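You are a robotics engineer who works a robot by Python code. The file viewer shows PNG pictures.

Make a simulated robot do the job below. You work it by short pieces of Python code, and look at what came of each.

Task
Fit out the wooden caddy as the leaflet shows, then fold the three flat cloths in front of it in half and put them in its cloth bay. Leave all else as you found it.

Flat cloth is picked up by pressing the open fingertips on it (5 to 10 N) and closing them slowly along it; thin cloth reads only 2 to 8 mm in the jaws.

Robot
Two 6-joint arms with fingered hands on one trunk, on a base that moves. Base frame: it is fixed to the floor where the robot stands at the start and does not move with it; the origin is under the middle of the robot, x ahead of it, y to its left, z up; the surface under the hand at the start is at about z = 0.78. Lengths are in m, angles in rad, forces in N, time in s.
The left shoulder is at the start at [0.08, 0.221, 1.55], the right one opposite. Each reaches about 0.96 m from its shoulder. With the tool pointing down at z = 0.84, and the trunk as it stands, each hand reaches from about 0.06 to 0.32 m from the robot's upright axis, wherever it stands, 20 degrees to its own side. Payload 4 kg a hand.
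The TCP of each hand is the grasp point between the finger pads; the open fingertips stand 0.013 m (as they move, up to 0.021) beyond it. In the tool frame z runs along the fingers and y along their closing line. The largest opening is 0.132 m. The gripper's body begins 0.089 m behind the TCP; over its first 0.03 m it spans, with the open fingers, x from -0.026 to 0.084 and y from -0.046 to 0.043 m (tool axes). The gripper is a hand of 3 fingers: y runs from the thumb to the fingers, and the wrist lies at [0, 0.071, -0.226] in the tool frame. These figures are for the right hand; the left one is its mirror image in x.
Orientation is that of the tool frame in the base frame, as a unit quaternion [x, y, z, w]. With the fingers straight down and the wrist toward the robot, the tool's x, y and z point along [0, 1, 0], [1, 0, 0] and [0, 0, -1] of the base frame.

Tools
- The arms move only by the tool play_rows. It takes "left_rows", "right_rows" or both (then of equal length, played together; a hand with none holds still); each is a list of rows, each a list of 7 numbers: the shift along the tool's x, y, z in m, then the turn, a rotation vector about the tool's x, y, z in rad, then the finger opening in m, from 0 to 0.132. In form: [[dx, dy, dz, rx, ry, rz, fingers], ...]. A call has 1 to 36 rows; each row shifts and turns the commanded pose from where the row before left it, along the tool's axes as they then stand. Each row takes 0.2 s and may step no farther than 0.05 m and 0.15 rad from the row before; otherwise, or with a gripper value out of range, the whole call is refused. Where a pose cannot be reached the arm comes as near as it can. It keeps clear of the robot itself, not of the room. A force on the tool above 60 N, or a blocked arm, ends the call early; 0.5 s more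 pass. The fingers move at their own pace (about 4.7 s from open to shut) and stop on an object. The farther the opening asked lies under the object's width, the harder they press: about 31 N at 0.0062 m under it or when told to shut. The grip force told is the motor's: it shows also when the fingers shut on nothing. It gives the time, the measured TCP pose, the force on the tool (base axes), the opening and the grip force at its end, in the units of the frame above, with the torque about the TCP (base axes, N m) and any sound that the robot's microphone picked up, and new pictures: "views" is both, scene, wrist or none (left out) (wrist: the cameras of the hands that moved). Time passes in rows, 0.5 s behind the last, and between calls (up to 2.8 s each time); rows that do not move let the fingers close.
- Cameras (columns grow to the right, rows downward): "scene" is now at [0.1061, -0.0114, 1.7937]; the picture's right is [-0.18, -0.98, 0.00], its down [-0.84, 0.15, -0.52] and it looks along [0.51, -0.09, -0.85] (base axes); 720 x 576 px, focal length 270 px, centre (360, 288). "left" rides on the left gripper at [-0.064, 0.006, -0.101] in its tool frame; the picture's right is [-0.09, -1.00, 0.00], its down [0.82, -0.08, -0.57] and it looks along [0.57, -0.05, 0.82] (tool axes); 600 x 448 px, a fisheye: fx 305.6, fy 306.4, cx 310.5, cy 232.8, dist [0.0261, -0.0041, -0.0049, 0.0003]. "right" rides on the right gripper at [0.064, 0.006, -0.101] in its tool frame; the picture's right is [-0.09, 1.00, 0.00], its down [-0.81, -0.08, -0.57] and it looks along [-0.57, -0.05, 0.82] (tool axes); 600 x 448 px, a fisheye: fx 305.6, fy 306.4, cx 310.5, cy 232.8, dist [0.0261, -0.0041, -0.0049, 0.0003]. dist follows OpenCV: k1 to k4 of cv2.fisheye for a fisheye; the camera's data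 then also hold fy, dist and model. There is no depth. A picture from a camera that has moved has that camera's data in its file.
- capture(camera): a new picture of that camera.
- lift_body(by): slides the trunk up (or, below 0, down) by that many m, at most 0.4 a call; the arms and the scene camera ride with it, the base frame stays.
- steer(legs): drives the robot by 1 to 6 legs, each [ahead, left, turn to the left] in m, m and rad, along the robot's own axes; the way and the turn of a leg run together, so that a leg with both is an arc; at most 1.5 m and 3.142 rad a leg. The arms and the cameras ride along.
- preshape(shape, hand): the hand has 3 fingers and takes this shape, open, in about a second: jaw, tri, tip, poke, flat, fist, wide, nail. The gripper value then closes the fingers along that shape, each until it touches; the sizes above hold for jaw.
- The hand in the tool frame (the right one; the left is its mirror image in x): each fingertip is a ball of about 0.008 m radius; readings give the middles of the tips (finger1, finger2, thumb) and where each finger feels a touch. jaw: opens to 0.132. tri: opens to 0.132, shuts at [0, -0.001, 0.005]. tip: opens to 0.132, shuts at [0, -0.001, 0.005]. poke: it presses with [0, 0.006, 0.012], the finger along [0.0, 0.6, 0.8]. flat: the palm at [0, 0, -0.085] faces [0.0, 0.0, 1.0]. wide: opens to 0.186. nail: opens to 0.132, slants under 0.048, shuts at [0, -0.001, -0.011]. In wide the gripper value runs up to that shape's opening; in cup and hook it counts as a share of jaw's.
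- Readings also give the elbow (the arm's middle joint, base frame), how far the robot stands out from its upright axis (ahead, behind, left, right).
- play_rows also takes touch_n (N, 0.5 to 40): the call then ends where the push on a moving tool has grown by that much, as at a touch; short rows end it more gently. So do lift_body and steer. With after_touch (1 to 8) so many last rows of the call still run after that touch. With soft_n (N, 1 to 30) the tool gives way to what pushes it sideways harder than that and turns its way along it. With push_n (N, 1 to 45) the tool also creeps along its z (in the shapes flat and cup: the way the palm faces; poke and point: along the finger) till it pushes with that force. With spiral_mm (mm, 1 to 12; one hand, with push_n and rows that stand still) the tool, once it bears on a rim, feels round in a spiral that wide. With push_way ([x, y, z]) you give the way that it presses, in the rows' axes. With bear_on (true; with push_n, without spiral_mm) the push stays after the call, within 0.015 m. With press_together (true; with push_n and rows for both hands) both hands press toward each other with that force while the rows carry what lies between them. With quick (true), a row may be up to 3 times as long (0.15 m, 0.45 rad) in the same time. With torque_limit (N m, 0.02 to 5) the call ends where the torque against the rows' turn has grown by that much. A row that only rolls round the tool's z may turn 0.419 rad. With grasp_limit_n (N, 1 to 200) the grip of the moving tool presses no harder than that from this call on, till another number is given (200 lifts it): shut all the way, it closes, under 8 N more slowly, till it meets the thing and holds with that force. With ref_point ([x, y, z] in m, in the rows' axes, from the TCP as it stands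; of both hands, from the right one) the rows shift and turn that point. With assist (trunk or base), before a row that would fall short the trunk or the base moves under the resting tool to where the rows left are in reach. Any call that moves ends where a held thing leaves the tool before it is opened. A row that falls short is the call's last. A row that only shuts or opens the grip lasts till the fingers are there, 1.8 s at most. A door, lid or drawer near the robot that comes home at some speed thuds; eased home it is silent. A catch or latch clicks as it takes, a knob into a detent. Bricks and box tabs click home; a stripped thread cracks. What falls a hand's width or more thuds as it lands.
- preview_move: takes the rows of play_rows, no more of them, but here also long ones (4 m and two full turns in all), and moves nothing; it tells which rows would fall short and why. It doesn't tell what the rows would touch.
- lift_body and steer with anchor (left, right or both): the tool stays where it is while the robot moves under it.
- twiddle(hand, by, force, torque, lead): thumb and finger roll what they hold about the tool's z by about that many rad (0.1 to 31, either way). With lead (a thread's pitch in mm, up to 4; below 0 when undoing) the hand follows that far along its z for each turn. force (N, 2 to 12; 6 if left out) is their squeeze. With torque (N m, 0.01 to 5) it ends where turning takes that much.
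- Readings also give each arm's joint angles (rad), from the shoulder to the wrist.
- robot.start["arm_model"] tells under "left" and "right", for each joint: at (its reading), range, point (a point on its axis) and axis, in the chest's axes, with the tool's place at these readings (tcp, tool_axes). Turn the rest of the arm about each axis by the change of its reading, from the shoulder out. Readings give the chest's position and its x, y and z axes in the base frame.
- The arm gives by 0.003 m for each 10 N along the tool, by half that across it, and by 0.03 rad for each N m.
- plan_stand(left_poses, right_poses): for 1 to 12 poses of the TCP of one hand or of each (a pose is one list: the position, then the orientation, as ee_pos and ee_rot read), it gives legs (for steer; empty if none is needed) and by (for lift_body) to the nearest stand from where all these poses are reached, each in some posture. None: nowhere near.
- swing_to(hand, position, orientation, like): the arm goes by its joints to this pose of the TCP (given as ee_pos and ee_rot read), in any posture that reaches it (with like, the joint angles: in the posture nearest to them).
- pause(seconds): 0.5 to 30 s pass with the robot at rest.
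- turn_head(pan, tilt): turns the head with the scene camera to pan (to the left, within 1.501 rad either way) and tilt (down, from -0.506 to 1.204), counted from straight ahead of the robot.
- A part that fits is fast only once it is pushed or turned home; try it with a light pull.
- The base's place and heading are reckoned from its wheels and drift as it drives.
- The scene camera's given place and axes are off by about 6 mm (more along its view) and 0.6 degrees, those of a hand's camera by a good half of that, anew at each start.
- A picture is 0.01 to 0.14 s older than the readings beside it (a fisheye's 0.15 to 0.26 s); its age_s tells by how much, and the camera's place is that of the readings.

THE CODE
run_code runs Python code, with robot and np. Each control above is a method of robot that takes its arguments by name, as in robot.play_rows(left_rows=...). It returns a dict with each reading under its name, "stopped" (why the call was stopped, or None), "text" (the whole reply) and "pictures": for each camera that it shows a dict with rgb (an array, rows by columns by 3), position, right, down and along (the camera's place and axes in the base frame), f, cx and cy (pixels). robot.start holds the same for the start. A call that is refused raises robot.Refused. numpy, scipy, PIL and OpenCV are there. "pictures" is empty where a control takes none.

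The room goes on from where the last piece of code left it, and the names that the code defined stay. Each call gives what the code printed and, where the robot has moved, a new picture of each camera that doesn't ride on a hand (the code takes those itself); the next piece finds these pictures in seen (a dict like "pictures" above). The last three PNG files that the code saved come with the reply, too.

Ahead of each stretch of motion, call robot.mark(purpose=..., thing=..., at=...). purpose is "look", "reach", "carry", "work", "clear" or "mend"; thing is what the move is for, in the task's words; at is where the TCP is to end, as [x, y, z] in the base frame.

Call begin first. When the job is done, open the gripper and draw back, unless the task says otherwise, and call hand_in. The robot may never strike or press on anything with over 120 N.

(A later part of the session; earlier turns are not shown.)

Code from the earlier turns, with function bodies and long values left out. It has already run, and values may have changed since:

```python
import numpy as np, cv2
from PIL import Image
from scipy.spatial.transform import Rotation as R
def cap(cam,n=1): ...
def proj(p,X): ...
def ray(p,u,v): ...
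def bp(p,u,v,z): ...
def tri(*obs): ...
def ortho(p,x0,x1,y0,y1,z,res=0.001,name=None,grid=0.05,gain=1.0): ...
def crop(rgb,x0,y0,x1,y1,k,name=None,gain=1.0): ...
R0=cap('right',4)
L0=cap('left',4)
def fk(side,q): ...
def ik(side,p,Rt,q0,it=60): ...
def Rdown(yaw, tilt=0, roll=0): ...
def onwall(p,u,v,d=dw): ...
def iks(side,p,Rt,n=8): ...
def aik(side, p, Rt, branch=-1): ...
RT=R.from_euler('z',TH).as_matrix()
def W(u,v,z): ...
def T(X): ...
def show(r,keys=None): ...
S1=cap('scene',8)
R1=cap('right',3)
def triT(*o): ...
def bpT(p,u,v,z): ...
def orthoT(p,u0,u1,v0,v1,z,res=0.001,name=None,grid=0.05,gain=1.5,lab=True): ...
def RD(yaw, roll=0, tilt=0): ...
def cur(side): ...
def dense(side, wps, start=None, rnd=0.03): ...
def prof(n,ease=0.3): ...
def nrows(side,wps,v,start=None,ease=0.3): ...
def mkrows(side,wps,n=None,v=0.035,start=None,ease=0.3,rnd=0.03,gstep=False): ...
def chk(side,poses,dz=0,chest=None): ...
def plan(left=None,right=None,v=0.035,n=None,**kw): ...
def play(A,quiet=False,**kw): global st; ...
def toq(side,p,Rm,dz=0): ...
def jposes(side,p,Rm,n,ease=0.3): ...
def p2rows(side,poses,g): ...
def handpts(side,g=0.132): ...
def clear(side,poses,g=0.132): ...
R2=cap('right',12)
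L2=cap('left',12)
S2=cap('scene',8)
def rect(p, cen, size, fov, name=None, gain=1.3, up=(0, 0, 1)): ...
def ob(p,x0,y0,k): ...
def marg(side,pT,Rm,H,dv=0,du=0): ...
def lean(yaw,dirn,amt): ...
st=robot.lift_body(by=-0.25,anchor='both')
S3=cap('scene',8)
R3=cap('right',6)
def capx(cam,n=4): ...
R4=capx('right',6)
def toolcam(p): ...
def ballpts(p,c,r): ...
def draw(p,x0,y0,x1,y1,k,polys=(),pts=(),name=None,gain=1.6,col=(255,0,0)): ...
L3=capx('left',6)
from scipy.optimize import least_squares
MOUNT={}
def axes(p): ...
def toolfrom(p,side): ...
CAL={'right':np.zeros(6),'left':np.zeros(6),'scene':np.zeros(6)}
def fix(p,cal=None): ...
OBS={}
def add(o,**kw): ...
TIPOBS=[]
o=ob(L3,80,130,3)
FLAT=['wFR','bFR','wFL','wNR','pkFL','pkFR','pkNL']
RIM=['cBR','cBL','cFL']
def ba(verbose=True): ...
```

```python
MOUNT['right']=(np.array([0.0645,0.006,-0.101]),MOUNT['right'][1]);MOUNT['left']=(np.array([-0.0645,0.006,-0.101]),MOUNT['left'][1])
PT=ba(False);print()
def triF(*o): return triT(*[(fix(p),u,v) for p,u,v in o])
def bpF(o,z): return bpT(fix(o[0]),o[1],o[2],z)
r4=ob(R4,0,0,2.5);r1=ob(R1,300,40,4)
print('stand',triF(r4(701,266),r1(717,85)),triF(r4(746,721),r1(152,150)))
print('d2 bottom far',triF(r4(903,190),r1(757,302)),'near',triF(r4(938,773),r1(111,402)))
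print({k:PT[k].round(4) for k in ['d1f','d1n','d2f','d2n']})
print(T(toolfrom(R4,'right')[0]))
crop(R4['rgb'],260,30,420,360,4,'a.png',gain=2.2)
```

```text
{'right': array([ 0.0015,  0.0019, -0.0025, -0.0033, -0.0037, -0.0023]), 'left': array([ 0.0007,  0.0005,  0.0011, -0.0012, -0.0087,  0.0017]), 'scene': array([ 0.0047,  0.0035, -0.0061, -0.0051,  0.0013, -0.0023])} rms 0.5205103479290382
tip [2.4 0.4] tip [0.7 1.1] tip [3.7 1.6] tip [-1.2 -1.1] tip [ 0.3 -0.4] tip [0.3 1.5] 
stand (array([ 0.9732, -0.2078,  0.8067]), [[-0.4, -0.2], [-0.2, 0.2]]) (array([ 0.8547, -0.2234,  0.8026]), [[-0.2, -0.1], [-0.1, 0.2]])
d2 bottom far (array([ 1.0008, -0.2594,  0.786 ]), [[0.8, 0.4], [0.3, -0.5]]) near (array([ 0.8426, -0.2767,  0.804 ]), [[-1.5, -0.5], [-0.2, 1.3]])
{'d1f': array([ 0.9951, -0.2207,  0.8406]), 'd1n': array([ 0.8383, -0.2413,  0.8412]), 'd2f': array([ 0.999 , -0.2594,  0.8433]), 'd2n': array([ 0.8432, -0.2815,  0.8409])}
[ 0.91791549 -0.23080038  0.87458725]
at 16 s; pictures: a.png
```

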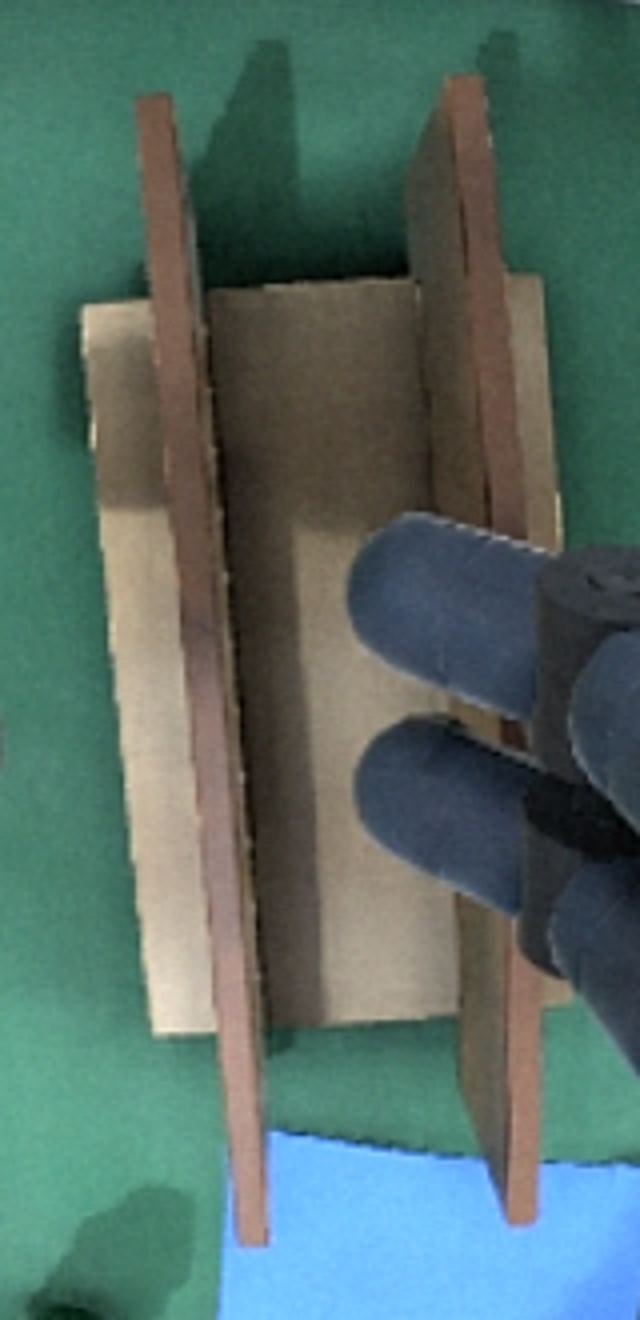

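```python
def toolbp(o,axis,val):
    p=o[0];tp,Rt=toolfrom(p,p['cam']);q=fix(p);d=Rt.T@ray(q,o[1],o[2]);c=Rt.T@(q['position']-tp);return (c+d*(val-c[axis])/d[axis]).round(4)
print('w .036 f1 distal joint',toolbp(r4(1042,441),0,0.0215),'mid joint',toolbp(r4(1210,565),0,0.0225),'thumb mid',toolbp(r4(318,708),0,0.011),'thumb distal',toolbp(r4(510,575),0,0.009))
r2=ob(R2,0,0,2.5)
print('w .132 f1 distal joint',toolbp(r2(1245,447),0,0.0215),'mid joint',toolbp(r2(1298,583),0,0.0225),'thumb mid',toolbp(r2(272,725),0,0.011))
```

```text
w .036 f1 distal joint [ 0.0215  0.0381 -0.0157] mid joint [ 0.0225  0.0468 -0.0471] thumb mid [ 0.011  -0.0528 -0.0473] thumb distal [ 0.009  -0.0357 -0.0189]
w .132 f1 distal joint [ 0.0215  0.0671 -0.0195] mid joint [ 0.0225  0.0553 -0.0513] thumb mid [ 0.011  -0.0586 -0.0503]
at 16 s; pictures: none, as the robot has not moved
```

```python
a=bpF(r4(938,124),0.841);b=bpF(r4(977,840),0.841);c=(a+b)/2;ang=np.degrees(np.arctan2(a[1]-b[1],a[0]-b[0]));print(a,b,c,ang,np.linalg.norm(a-b))
a1=bpF(r4(746,136),0.841);b1=bpF(r4(807,853),0.841);c1=(a1+b1)/2;ang1=np.degrees(np.arctan2(a1[1]-b1[1],a1[0]-b1[0]));print(a1,b1,c1,ang1,np.linalg.norm(a1-b1))
def settle(side):
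    p=robot.capture(camera=side)['pictures'][side];tp,Rt=toolfrom(p,side)
    return tp,Rt
g=W(c[0]-0.002,c[1]-0.001,0.831);Rg=RD(-90+ang,22)
A,PP=plan(right=[(g+[0,0,0.032],Rg,0.022),(g,Rg,0.022)],v=0.014,rnd=0.015)
robot.mark(purpose='reach',thing='first divider',at=g.tolist())
play(A)
R5=capx('right',4);print(T(toolfrom(R5,'right')[0]))
crop(R5['rgb'],100,0,500,448,2.5,'a.png',gain=2)
```

```text
[ 1.     -0.2597  0.841 ] [ 0.8432 -0.2815  0.841 ] [ 0.9216 -0.2706  0.841 ] 7.915129024922213 0.1583081804582442
[ 0.9948 -0.2208  0.841 ] [ 0.8381 -0.2415  0.841 ] [ 0.91645 -0.23115  0.841  ] 7.525176551762939 0.1580613172158198
right rows 7 min margin 0.2 at 2 end 0.26 [ 0.32  0.56  0.    1.22  0.8  -1.75  1.13]
stopped: None t 17.6
left T [0.7774 0.3281 1.0121] F [-0.3, 1.0, -3.6] Tq [-0.12, -0.43, -0.15] w 0.132 gf 0.1 q [0.349, 0.154, 0.0, 2.314, 0.892, -1.813, 1.555]
right T [ 0.9195 -0.2719  0.831 ] F [-1.1, -0.4, 1.2] Tq [0.01, -0.12, -0.03] w 0.0209 gf 0.0 q [0.326, 0.552, 0.0, 1.244, 0.798, -1.756, 1.147]
base [0.2128, 0.0673, 0.089] chest [0.2193, 0.0679, 1.3018]
right joints allow a turn about the tool's z of [1.745, -0.524]
[ 0.92073596 -0.27134331  0.83096065]
at 18 s; pictures: scene, a.png
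```

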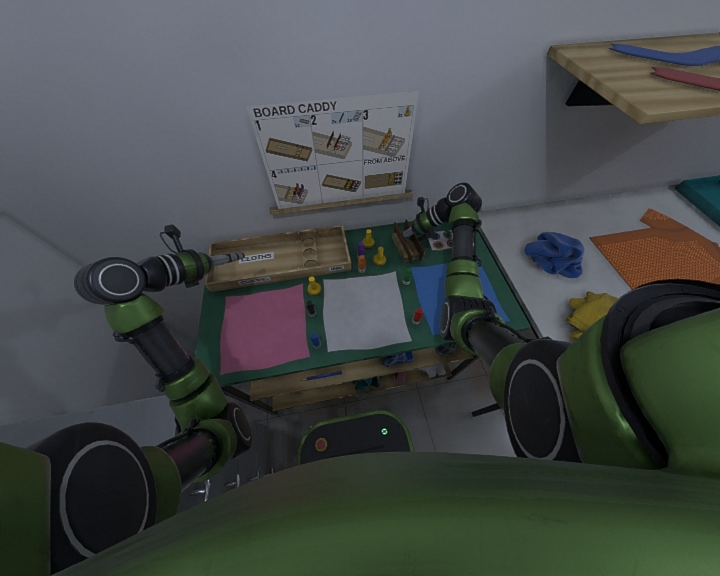

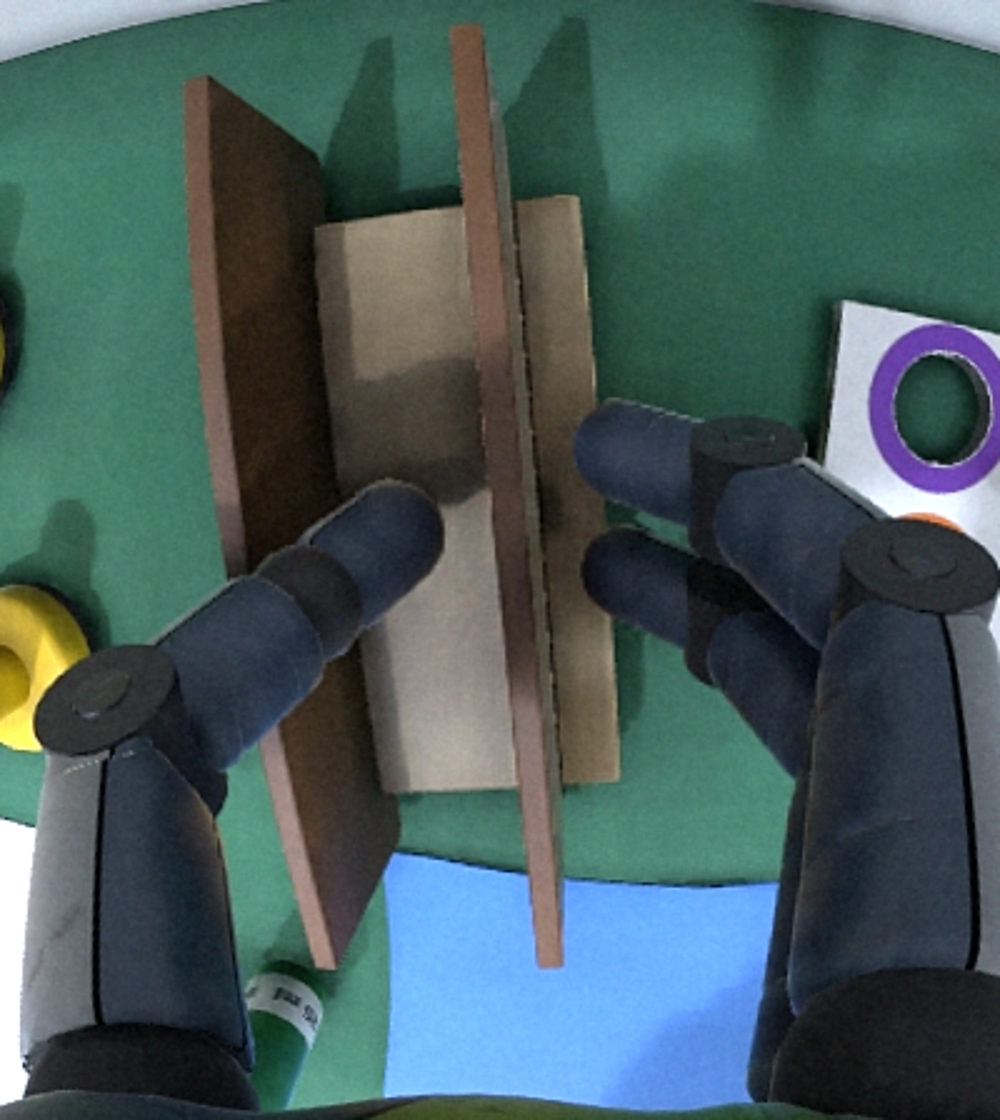

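```python
def cur(side): return settle(side)
def hold(side,g,n=1,**kw): return play({side+'_rows':[[0,0,0,0,0,0,g]]*n},**kw)
def extra(r,side):
    print([l for l in r['text'].split('\n') if not any(l.startswith(k) for k in robot.start) and not l.startswith('left' if side=='right' else 'right')], r[side+'_fingertips'])
hold('right',0.0,1,grasp_limit_n=20);extra(st,'right')
R6=capx('right',3)
tp,Rt=cur('right')
A,PP=plan(right=[(tp+[0,0,0.04],Rt,0.0)],v=0.015)
robot.mark(purpose='carry',thing='first divider',at=W(0.94,0.131,0.835).tolist())
if st['right_grip_width']>0.001: play(A);extra(st,'right')
R7=capx('right',3)
Image.fromarray(np.hstack([crop(R6['rgb'],200,0,420,448,2.5,gain=2),crop(R7['rgb'],200,0,420,448,2.5,gain=2)])).save('a.png')
```

```text
stopped: None t 19.1
left T [0.7775 0.328  1.0121] F [-0.2, 1.1, -3.9] Tq [-0.12, -0.45, -0.16] w 0.132 gf 0.0 q [0.349, 0.154, 0.0, 2.314, 0.892, -1.813, 1.555]
right T [ 0.9195 -0.2721  0.8305] F [-0.6, -0.8, 1.0] Tq [-0.01, -0.1, -0.05] w 0.0004 gf 20.2 q [0.326, 0.552, 0.0, 1.244, 0.798, -1.754, 1.147]
base [0.2128, 0.0673, 0.089] chest [0.2195, 0.0678, 1.3018]
left_mean force [-0.22, 0.9, -3.92]
right_mean force [-0.93, -0.5, 1.29]
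right_touch [[0.012, 0.0041, 0.0047], [-0.0111, 0.0025, 0.0056], [0.0006, -0.0011, 0.0041]]
right joints allow a turn about the tool's z of [1.745, -0.524]
['right_mean force: [-0.93, -0.5, 1.29]', 'right_touch: [[0.012, 0.0041, 0.0047], [-0.0111, 0.0025, 0.0056], [0.0006, -0.0011, 0.0041]]', "right joints allow a turn about the tool's z of: [1.745, -0.524]"] [[0.0118, 0.0077, 0.0051], [-0.012, 0.0088, 0.0048], [-0.0005, -0.0075, 0.0025]]
right rows 4 min margin 0.19 at 3 end 0.19 [ 0.32  0.58  0.    1.3   0.82 -1.81  1.22]
at 19 s; pictures: scene, a.png
```

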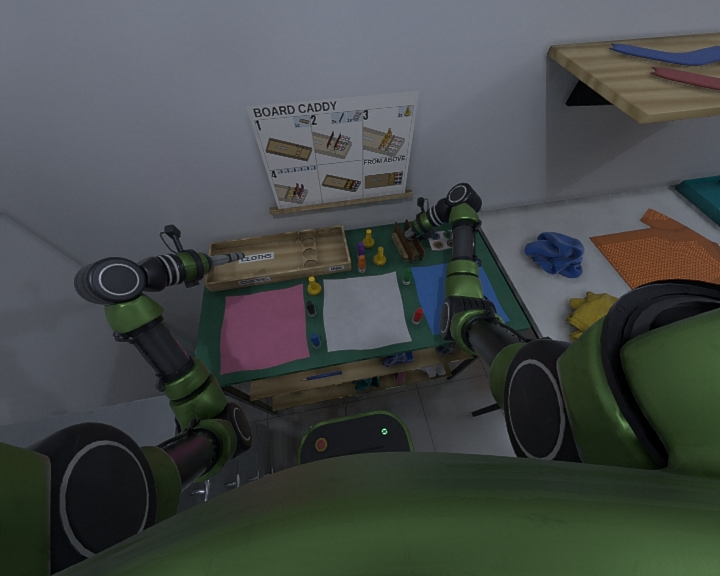

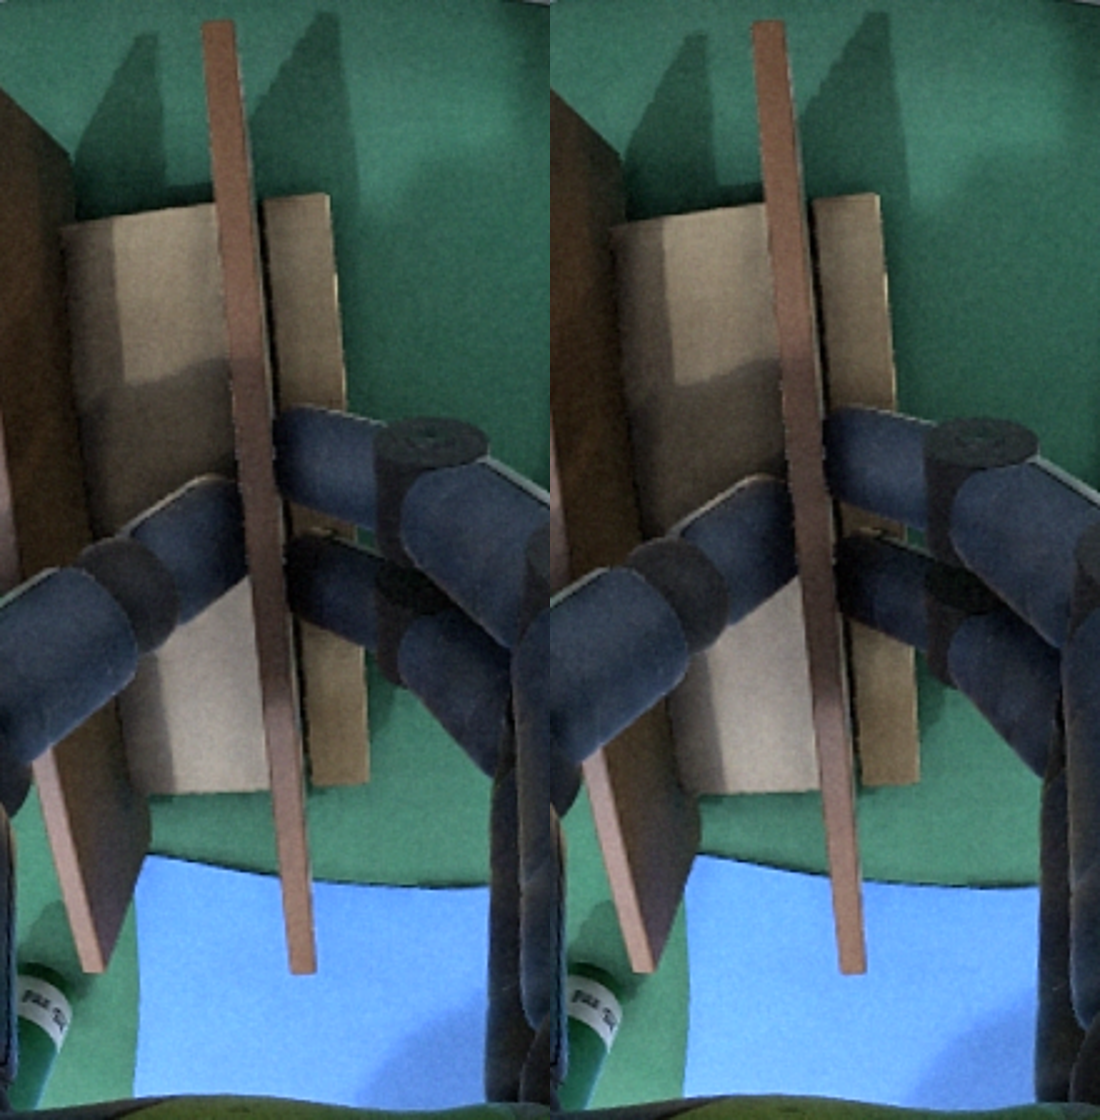

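```python
Image.fromarray(np.hstack([crop(L2['rgb'],440,0,540,80,7,gain=1.6),crop(S3['rgb'],260,190,310,230,14,gain=1.6)])).save('a.png')
Image.fromarray(np.hstack([crop(R2['rgb'],400,210,500,290,7,gain=1.6),crop(S3['rgb'],380,175,430,215,14,gain=1.6)])).save('b.png')
def line(p,a,b,n=30): return proj(fix(p),np.array([W(*(np.array(a)+(np.array(b)-np.array(a))*t)) for t in np.linspace(0,1,n)]))
# front lower edge of the ledge as seen in R2 and L2: intersect the two view planes
r2=ob(R2,0,0,2.5);l2=ob(L2,0,0,2)
for nm,oa,ob_ in [('front-bottom',r2(800,665),l2(1080,128))]:
    for z in (0.89,0.90,0.91,0.92): print(z,bpF(oa,z),bpF(ob_,z))
```

```text
0.89 [ 1.0518 -0.0941  0.89  ] [1.0511 0.0633 0.89  ]
0.9 [ 1.0422 -0.0946  0.9   ] [1.0388 0.0745 0.9   ]
0.91 [ 1.0327 -0.0951  0.91  ] [1.0265 0.0858 0.91  ]
0.92 [ 1.0232 -0.0957  0.92  ] [1.0142 0.097  0.92  ]
at 19 s; pictures: a.png, b.png
```

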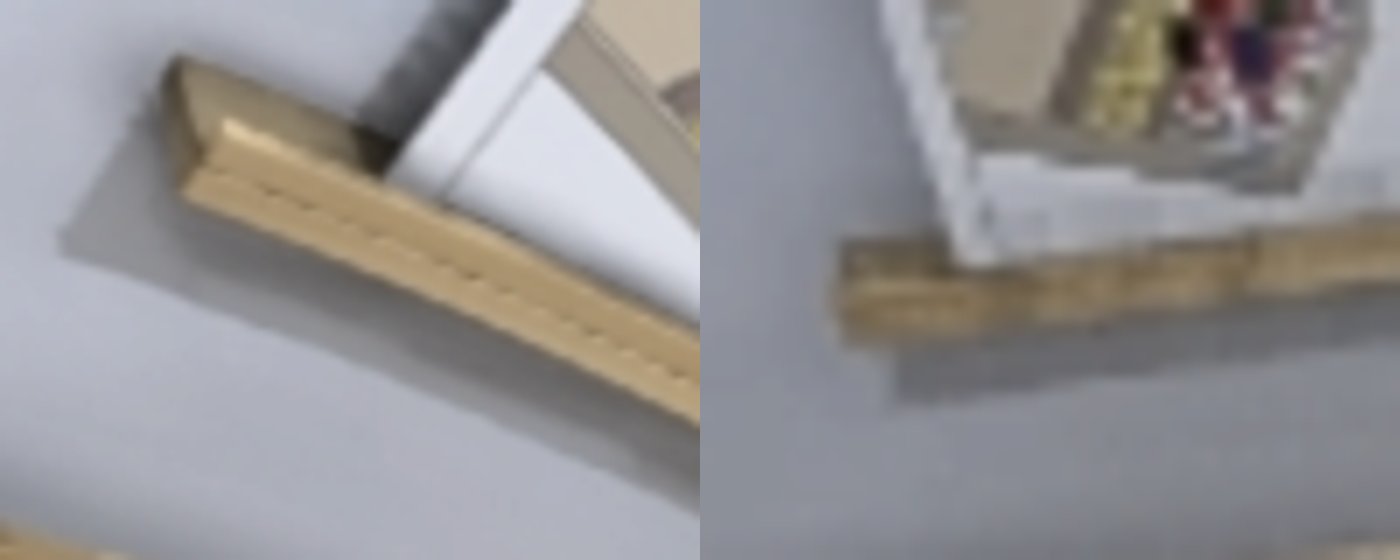

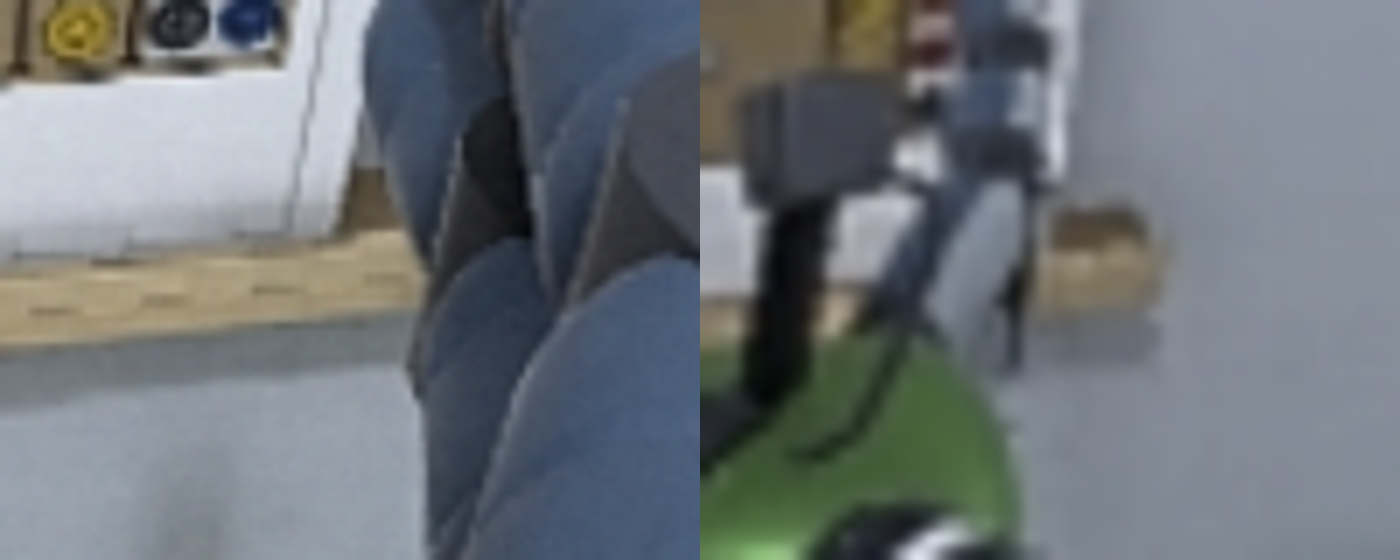

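```python
l=ob(L2,440,0,7);s=ob(S3,260,190,14)
print('front bottom',triF(l(183,195),s(845-700,348)),'front top',triF(l(222,120),s(835-700,283)),'wall top',triF(l(180,55),s(842-700,240)))
print('with R2',triF(l(183,195),r2(258,692)),triF(l(222,120),r2(251,670)))
print('table back edge',[bpF(r4(*xy),0.782) for xy in [(770,55),(300,107),(1400,170)]])
```

```text
front bottom (array([1.0113, 0.2019, 0.9268]), [[-0.1, 0.4], [-0.0, -0.1]]) front top (array([1.018 , 0.2005, 0.9391]), [[0.0, -0.3], [0.0, 0.1]]) wall top (array([1.0408, 0.2009, 0.9317]), [[0.0, -0.1], [0.0, 0.0]])
with R2 (array([1.0127, 0.2016, 0.9269]), [[0.1, -0.5], [0.1, 0.4]]) (array([1.0173, 0.2009, 0.9398]), [[0.1, -0.4], [0.1, 0.3]])
table back edge [array([ 1.0424, -0.2204,  0.782 ]), array([ 1.0417, -0.0637,  0.782 ]), array([ 1.0446, -0.4348,  0.782 ])]
at 19 s; pictures: none, as the robot has not moved
```

```python
tp,Rt=cur('right');t=T(tp)
Rp=RD(-89.5,22)
A,PP=plan(right=[(tp+[0,0,0.045],Rt,0),(W(0.912,t[1]+0.01,0.925),Rt,0),(W(0.912,0.10,0.925),Rp,0),(W(0.936,0.131,0.886),Rp,0)],v=0.03,rnd=0.03)
print(np.array([T(p) for p,_ in PP['right']]).round(3))
robot.mark(purpose='carry',thing='first divider',at=W(0.937,0.131,0.835).tolist())
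play(A);extra(st,'right')
R8=capx('right',6);L8=capx('left',6);print(T(cur('right')[0]))
crop(R8['rgb'],100,0,500,448,3,'a.png',gain=1.6)
crop(L8['rgb'],400,40,600,260,6,'b.png',gain=1.6)
```

```text
right rows 22 min margin 0.11 at 5 end 0.72 [-0.4   0.66  0.    1.21  0.53 -1.29  1.82]
[[ 0.921 -0.272  0.837]
 [ 0.921 -0.272  0.848]
 [ 0.921 -0.271  0.864]
 [ 0.919 -0.269  0.884]
 [ 0.915 -0.265  0.907]
 [ 0.912 -0.248  0.923]
 [ 0.912 -0.22   0.925]
 [ 0.912 -0.19   0.925]
 [ 0.912 -0.161  0.925]
 [ 0.912 -0.131  0.925]
 [ 0.912 -0.101  0.925]
 [ 0.912 -0.072  0.925]
 [ 0.912 -0.042  0.925]
 [ 0.912 -0.012  0.925]
 [ 0.912  0.018  0.925]
 [ 0.912  0.047  0.925]
 [ 0.912  0.077  0.925]
 [ 0.915  0.098  0.92 ]
 [ 0.922  0.112  0.91 ]
 [ 0.928  0.121  0.899]
 [ 0.933  0.127  0.891]
 [ 0.936  0.131  0.886]]
stopped: None t 24.1
left T [0.7774 0.3294 1.0117] F [-0.2, 0.8, -3.8] Tq [-0.09, -0.44, -0.13] w 0.132 gf 0.0 q [0.349, 0.154, 0.0, 2.314, 0.892, -1.813, 1.555]
right T [0.9336 0.1318 0.8844] F [-1.1, -0.2, 0.9] Tq [-0.02, -0.13, -0.04] w 0.0007 gf 19.6 q [-0.4, 0.644, 0.0, 1.244, 0.524, -1.306, 1.829]
base [0.2128, 0.0673, 0.089] chest [0.2193, 0.0694, 1.3018]
right_touch [[0.0116, 0.004, 0.0048], [-0.0111, 0.003, 0.0047], [-0.0004, -0.0017, 0.0044]]
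right joints allow a turn about the tool's z of [0.873, -5.061]
['right_touch: [[0.0116, 0.004, 0.0048], [-0.0111, 0.003, 0.0047], [-0.0004, -0.0017, 0.0044]]', "right joints allow a turn about the tool's z of: [0.873, -5.061]"] [[0.0118, 0.0077, 0.0051], [-0.012, 0.0088, 0.0048], [-0.0005, -0.0075, 0.0025]]
[0.93488476 0.13242424 0.88422883]
at 24 s; pictures: scene, a.png, b.png
```

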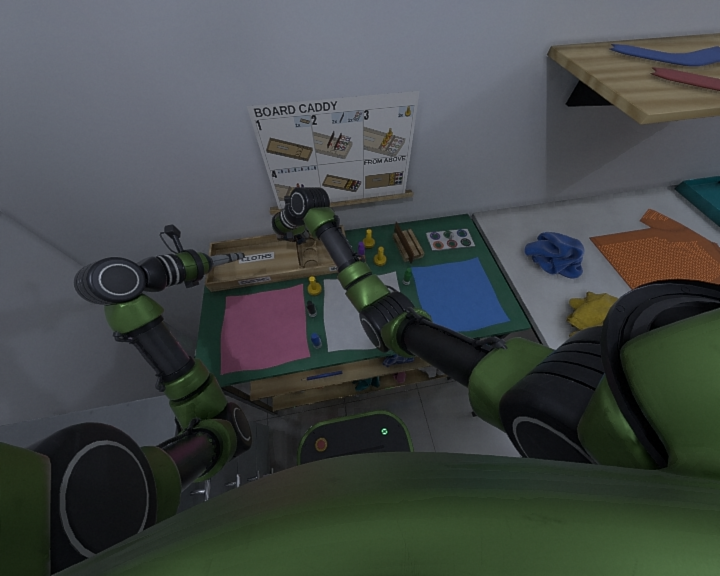

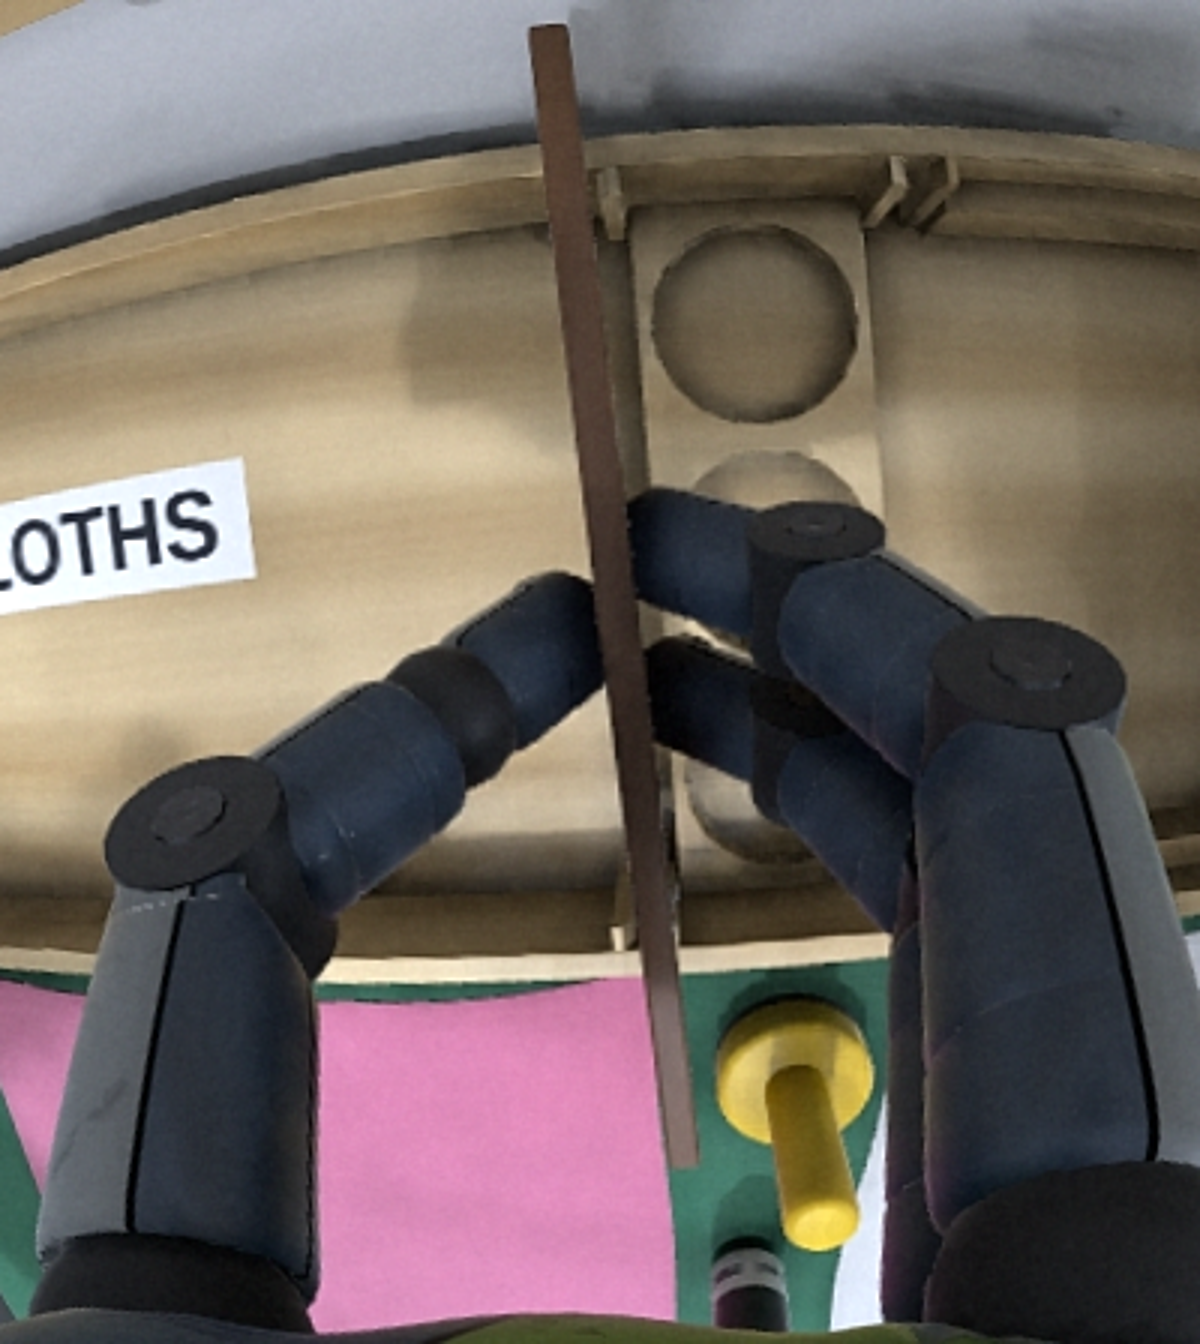

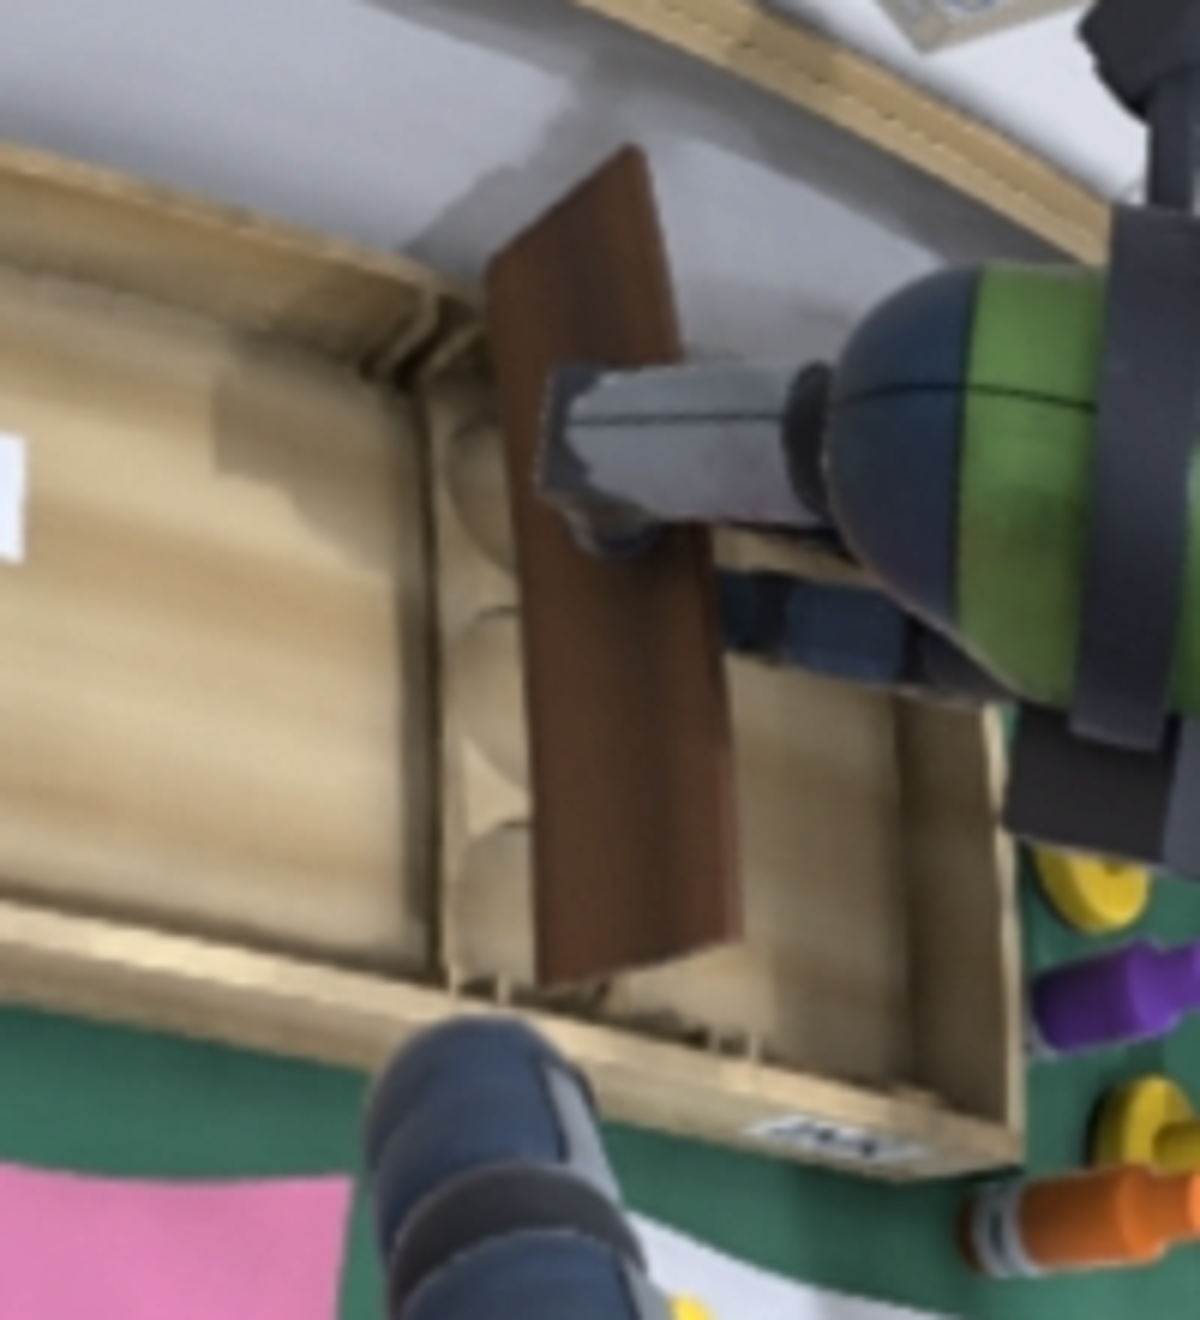

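```python
a=crop(R8['rgb'],265,0,435,100,8,gain=2.2);b=crop(R8['rgb'],265,280,435,400,8,gain=1.8)
Image.fromarray(np.vstack([a,b])).save('a.png')
r8=ob(R8,100,0,3);l8=ob(L8,400,40,6)
print('top far',triF(r8(528,28),l8(627,146)),'top near',triF(r8(668,1168),l8(728,945)))
def bpV(o,v):
    q=fix(o[0]);d=T(ray(q,o[1],o[2]));c=T(q['position']);return (c+d*(v-c[1])/d[1]).round(4)
for v in (0.133,0.135): print([bpV(l8(*xy),v) for xy in [(627,146),(486,268),(538,987),(728,945)]])
print('near left rib tip',triF(r8(616,928),l8(455,968)),'base',triF(r8(618,950),l8(457,993)))
print('cam',T(fix(R8)['position']))
```

```text
top far (array([1.0124, 0.137 , 0.8984]), [[2.2, 3.2], [-0.3, -1.2]]) top near (array([0.8537, 0.1294, 0.8947]), [[3.1, 2.5], [-1.6, -1.1]])
[array([1.0156, 0.133 , 0.8938]), array([1.0207, 0.133 , 0.8376]), array([0.8549, 0.133 , 0.8461]), array([0.8504, 0.133 , 0.9012])]
[array([1.013 , 0.135 , 0.8961]), array([1.0181, 0.135 , 0.8405]), array([0.8539, 0.135 , 0.8489]), array([0.8495, 0.135 , 0.9035])]
near left rib tip (array([0.8623, 0.1407, 0.8263]), [[1.7, 1.4], [-0.9, -0.9]]) base (array([0.8572, 0.1406, 0.827 ]), [[1.7, 1.4], [-0.9, -0.9]])
cam [0.95530275 0.12547883 1.00491278]
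at 24 s; pictures: a.png
```

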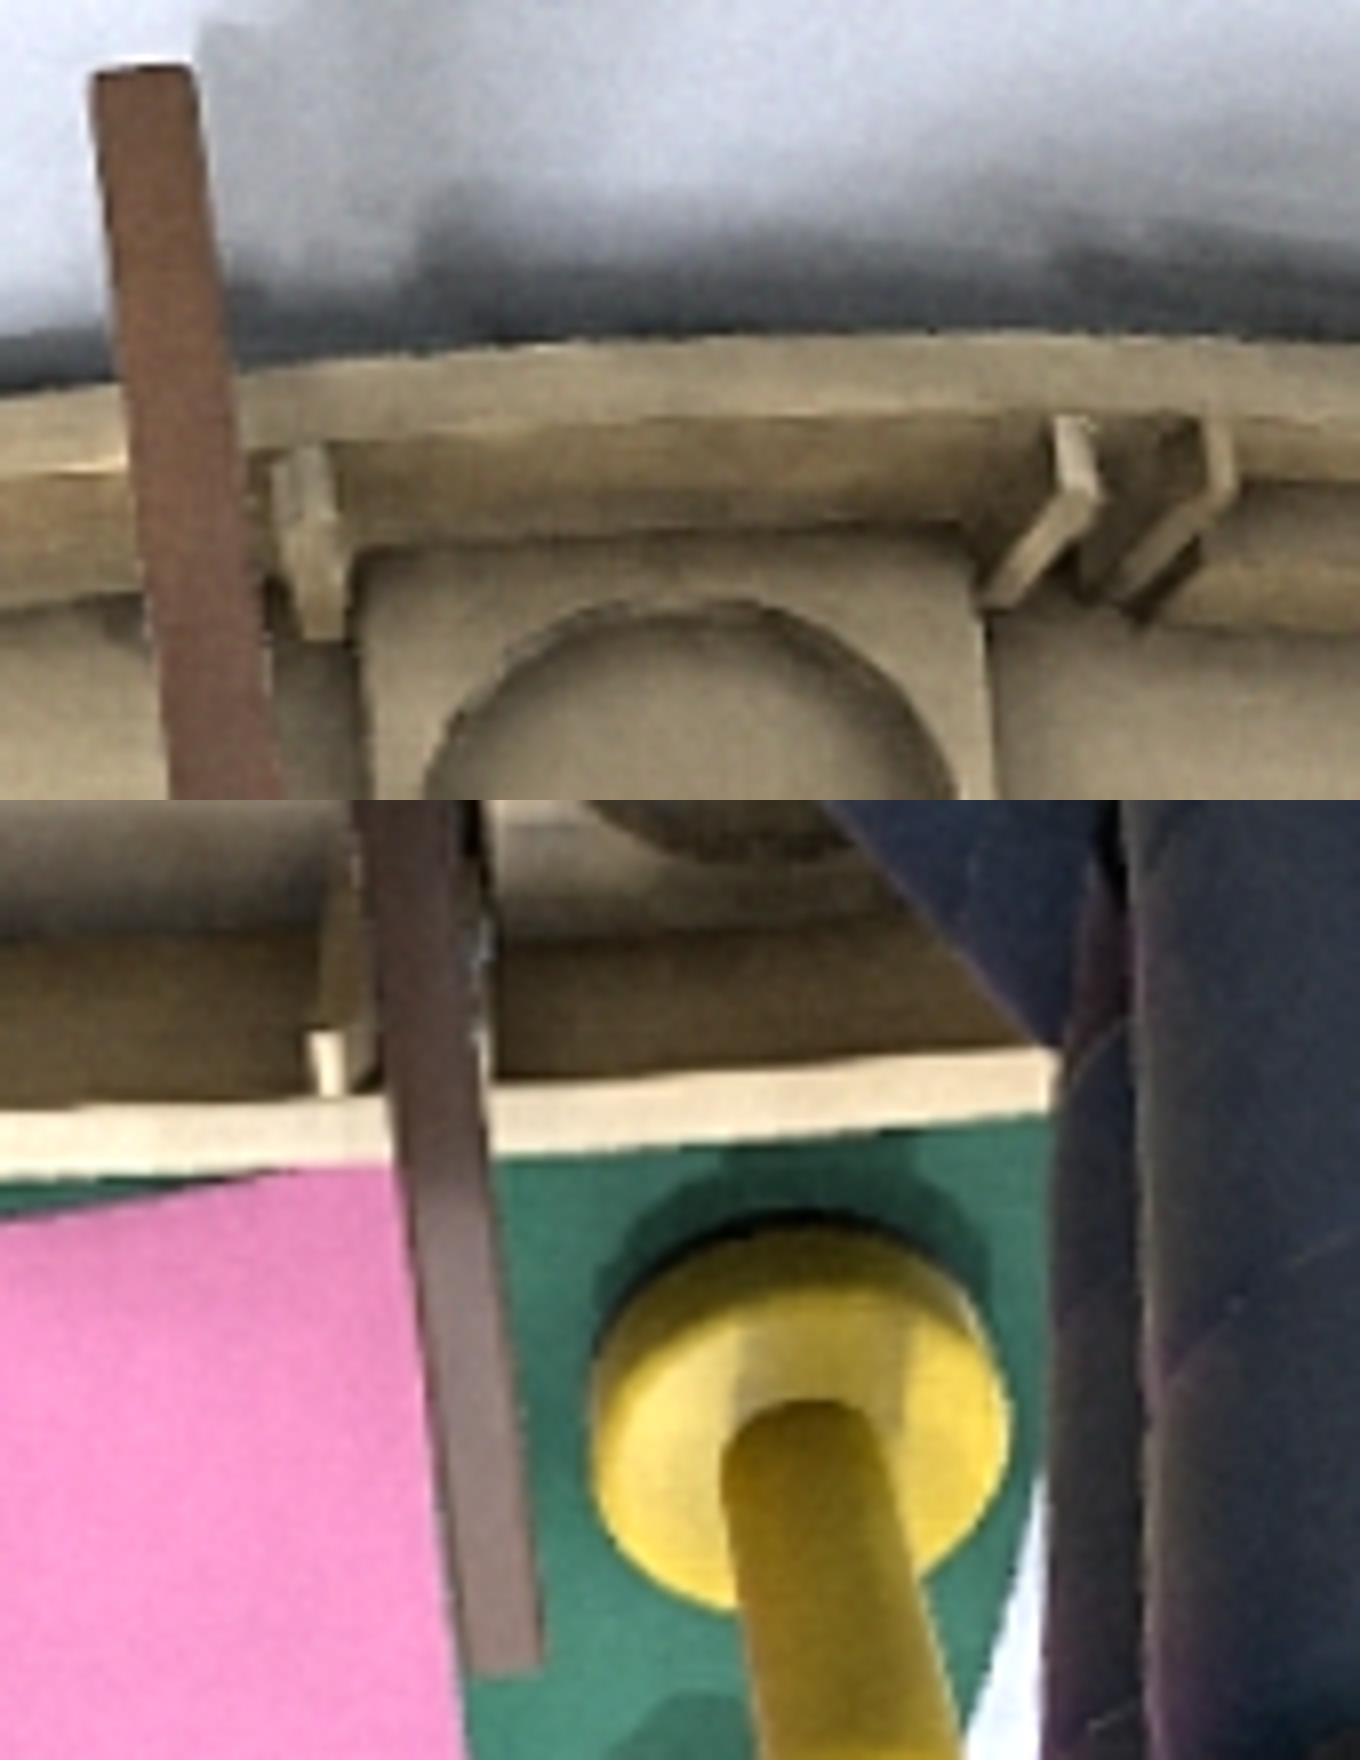

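```python
oa=ob(R8,265,0,8);obb=ob(R8,265,180,8)
zr=0.826
print('far rib R of left slot',bpF(oa(315,447),zr),bpF(oa(322,520),zr),'its inner step',bpF(oa(272,460),0.818))
print('far ribs right slot',bpF(oa(1073,418),zr),bpF(oa(1214,420),zr))
print('near rib L',bpF(obb(331,1096),zr),bpF(obb(325,1032),zr),'near rib R right edge',bpF(obb(496,1085),zr))
print('back wall inner/outer',bpF(oa(400,441),zr),bpF(oa(400,356),zr),'front inner/outer',bpF(obb(550,1085),zr),bpF(obb(550,1155),zr))
zt=0.8943
for z in (zt,zt+0.002):
    f=[bpF(oa(92,72),z),bpF(oa(192,62),z)];nn=[bpF(obb(462,1675),z),bpF(obb(543,1672),z)];print(f,nn,np.linalg.norm(np.mean(f,0)-np.mean(nn,0)))
print('pocket3',bpF(r8(756,322),0.799),'edges',bpF(r8(652,322),0.799),bpF(r8(859,322),0.799),bpF(r8(756,223),0.799),bpF(r8(756,422),0.799))
print('strip',bpF(r8(629,210),0.799),bpF(r8(862,200),0.799),bpF(r8(650,480),0.799),bpF(r8(882,480),0.799),bpF(r8(679,860),0.799))
print(T(cur('right')[1]).round(3))
```

```text
far rib R of left slot [1.02  0.131 0.826] [1.0141 0.1309 0.826 ] its inner step [1.0221 0.1346 0.818 ]
far ribs right slot [1.0205 0.0745 0.826 ] [1.0208 0.0634 0.826 ]
near rib L [0.8575 0.1415 0.826 ] [0.8635 0.1415 0.826 ] near rib R right edge [0.8578 0.1279 0.826 ]
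back wall inner/outer [1.0199 0.1248 0.826 ] [1.0268 0.1243 0.826 ] front inner/outer [0.8575 0.1234 0.826 ] [0.8508 0.1237 0.826 ]
[array([1.0163, 0.138 , 0.8943]), array([1.0163, 0.1333, 0.8943])] [array([0.8551, 0.1308, 0.8943]), array([0.855 , 0.1261, 0.8943])] 0.1614106641458364
[array([1.0152, 0.1378, 0.8963]), array([1.0152, 0.1331, 0.8963])] [array([0.8569, 0.1307, 0.8963]), array([0.8569, 0.1261, 0.8963])] 0.15845691054668468
pocket3 [0.9913 0.1027 0.799 ] edges [0.9926 0.1257 0.799 ] [0.9906 0.0795 0.799 ] [1.0143 0.101  0.799 ] [0.9687 0.1043 0.799 ]
strip [1.0191 0.129  0.799 ] [1.0195 0.0763 0.799 ] [0.9572 0.1286 0.799 ] [0.9546 0.0764 0.799 ] [0.8671 0.1275 0.799 ]
[[ 0.926  0.014  0.377]
 [ 0.014 -1.     0.003]
 [ 0.377  0.002 -0.926]]
at 24 s; pictures: none, as the robot has not moved
```

```python
def divframe(yawdeg,tiltdeg):
    a=np.array([np.cos(np.radians(yawdeg)),np.sin(np.radians(yawdeg)),0]);n0=np.array([-a[1],a[0],0])
    up=np.cos(np.radians(tiltdeg))*np.array([0,0,1.])-np.sin(np.radians(tiltdeg))*n0
    return RT@np.stack([a,np.cross(up,a),up],1)
tp,Rt=cur('right')
Dp=W(0.9361,0.132,0.8958);DR=divframe(2.55,4.1)
Dt=Rt.T@(Dp-tp);DRt=Rt.T@DR;print(Dt)
def handfor(p,Rm,Dt,DRt):
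    Rh=Rm@DRt.T;return p-Rh@Dt,Rh
hp,hR=handfor(W(0.9388,0.136,0.883),divframe(0.45,0),Dt,DRt);print(T(hp))
A,PP=plan(right=[(hp,hR,0)],n=4)
play(A)
R9=capx('right',6);L9=capx('left',6);tp,Rt=cur('right');print(T(tp),T(tp+Rt@Dt),R.from_matrix(hR.T@Rt).as_rotvec())
def divbox(Dp,DR,Lh=0.0795,th=0.00235,h=0.05):
    c=lambda a,b,z:Dp+DR@np.array([a*Lh,b*th,-z*h])
    E=[[c(-1,-1,z),c(1,-1,z),c(1,1,z),c(-1,1,z),c(-1,-1,z)] for z in (0,1)]
    out=[]
    for e in E: out.append(np.vstack([np.linspace(e[i],e[i+1],20) for i in range(4)]))
    return out
bx=divbox(tp+Rt@Dt,Rt@DRt)
a=draw(R9,245,0,395,110,8,[proj(fix(R9),b) for b in bx],gain=2.2);b=draw(R9,245,290,395,400,8,[proj(fix(R9),b) for b in bx],gain=1.8)
Image.fromarray(np.vstack([a,b])).save('a.png')
draw(L9,430,50,560,230,7,[proj(fix(L9),b) for b in bx],name='b.png')
```

```text
[ 0.00547855  0.00046926 -0.01026227]
[0.93760762 0.13563998 0.87142427]
right rows 4 min margin 0.73 at 0 end 0.76 [-0.43  0.68  0.    1.14  0.44 -1.25  1.85]
stopped: None t 25.4
left T [0.7775 0.3294 1.0117] F [-0.4, 1.0, -3.8] Tq [-0.11, -0.46, -0.14] w 0.132 gf 0.1 q [0.349, 0.154, 0.0, 2.314, 0.892, -1.813, 1.555]
right T [0.9363 0.1348 0.8721] F [-0.7, -0.3, 1.1] Tq [0.02, -0.04, -0.01] w 0.0007 gf 20.0 q [-0.433, 0.665, 0.0, 1.183, 0.426, -1.269, 1.873]
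base [0.2128, 0.0673, 0.089] chest [0.2193, 0.0695, 1.3018]
right_touch [[0.0115, 0.0032, 0.0042], [-0.0112, 0.0033, 0.0042], [-0.0007, -0.0027, 0.0035]]
right joints allow a turn about the tool's z of [0.873, -1.571]
[0.93773296 0.13546964 0.87202944] [0.93890322 0.13581939 0.88360774] [-0.0019316   0.00164699  0.00562623]
at 25 s; pictures: scene, a.png, b.png
```

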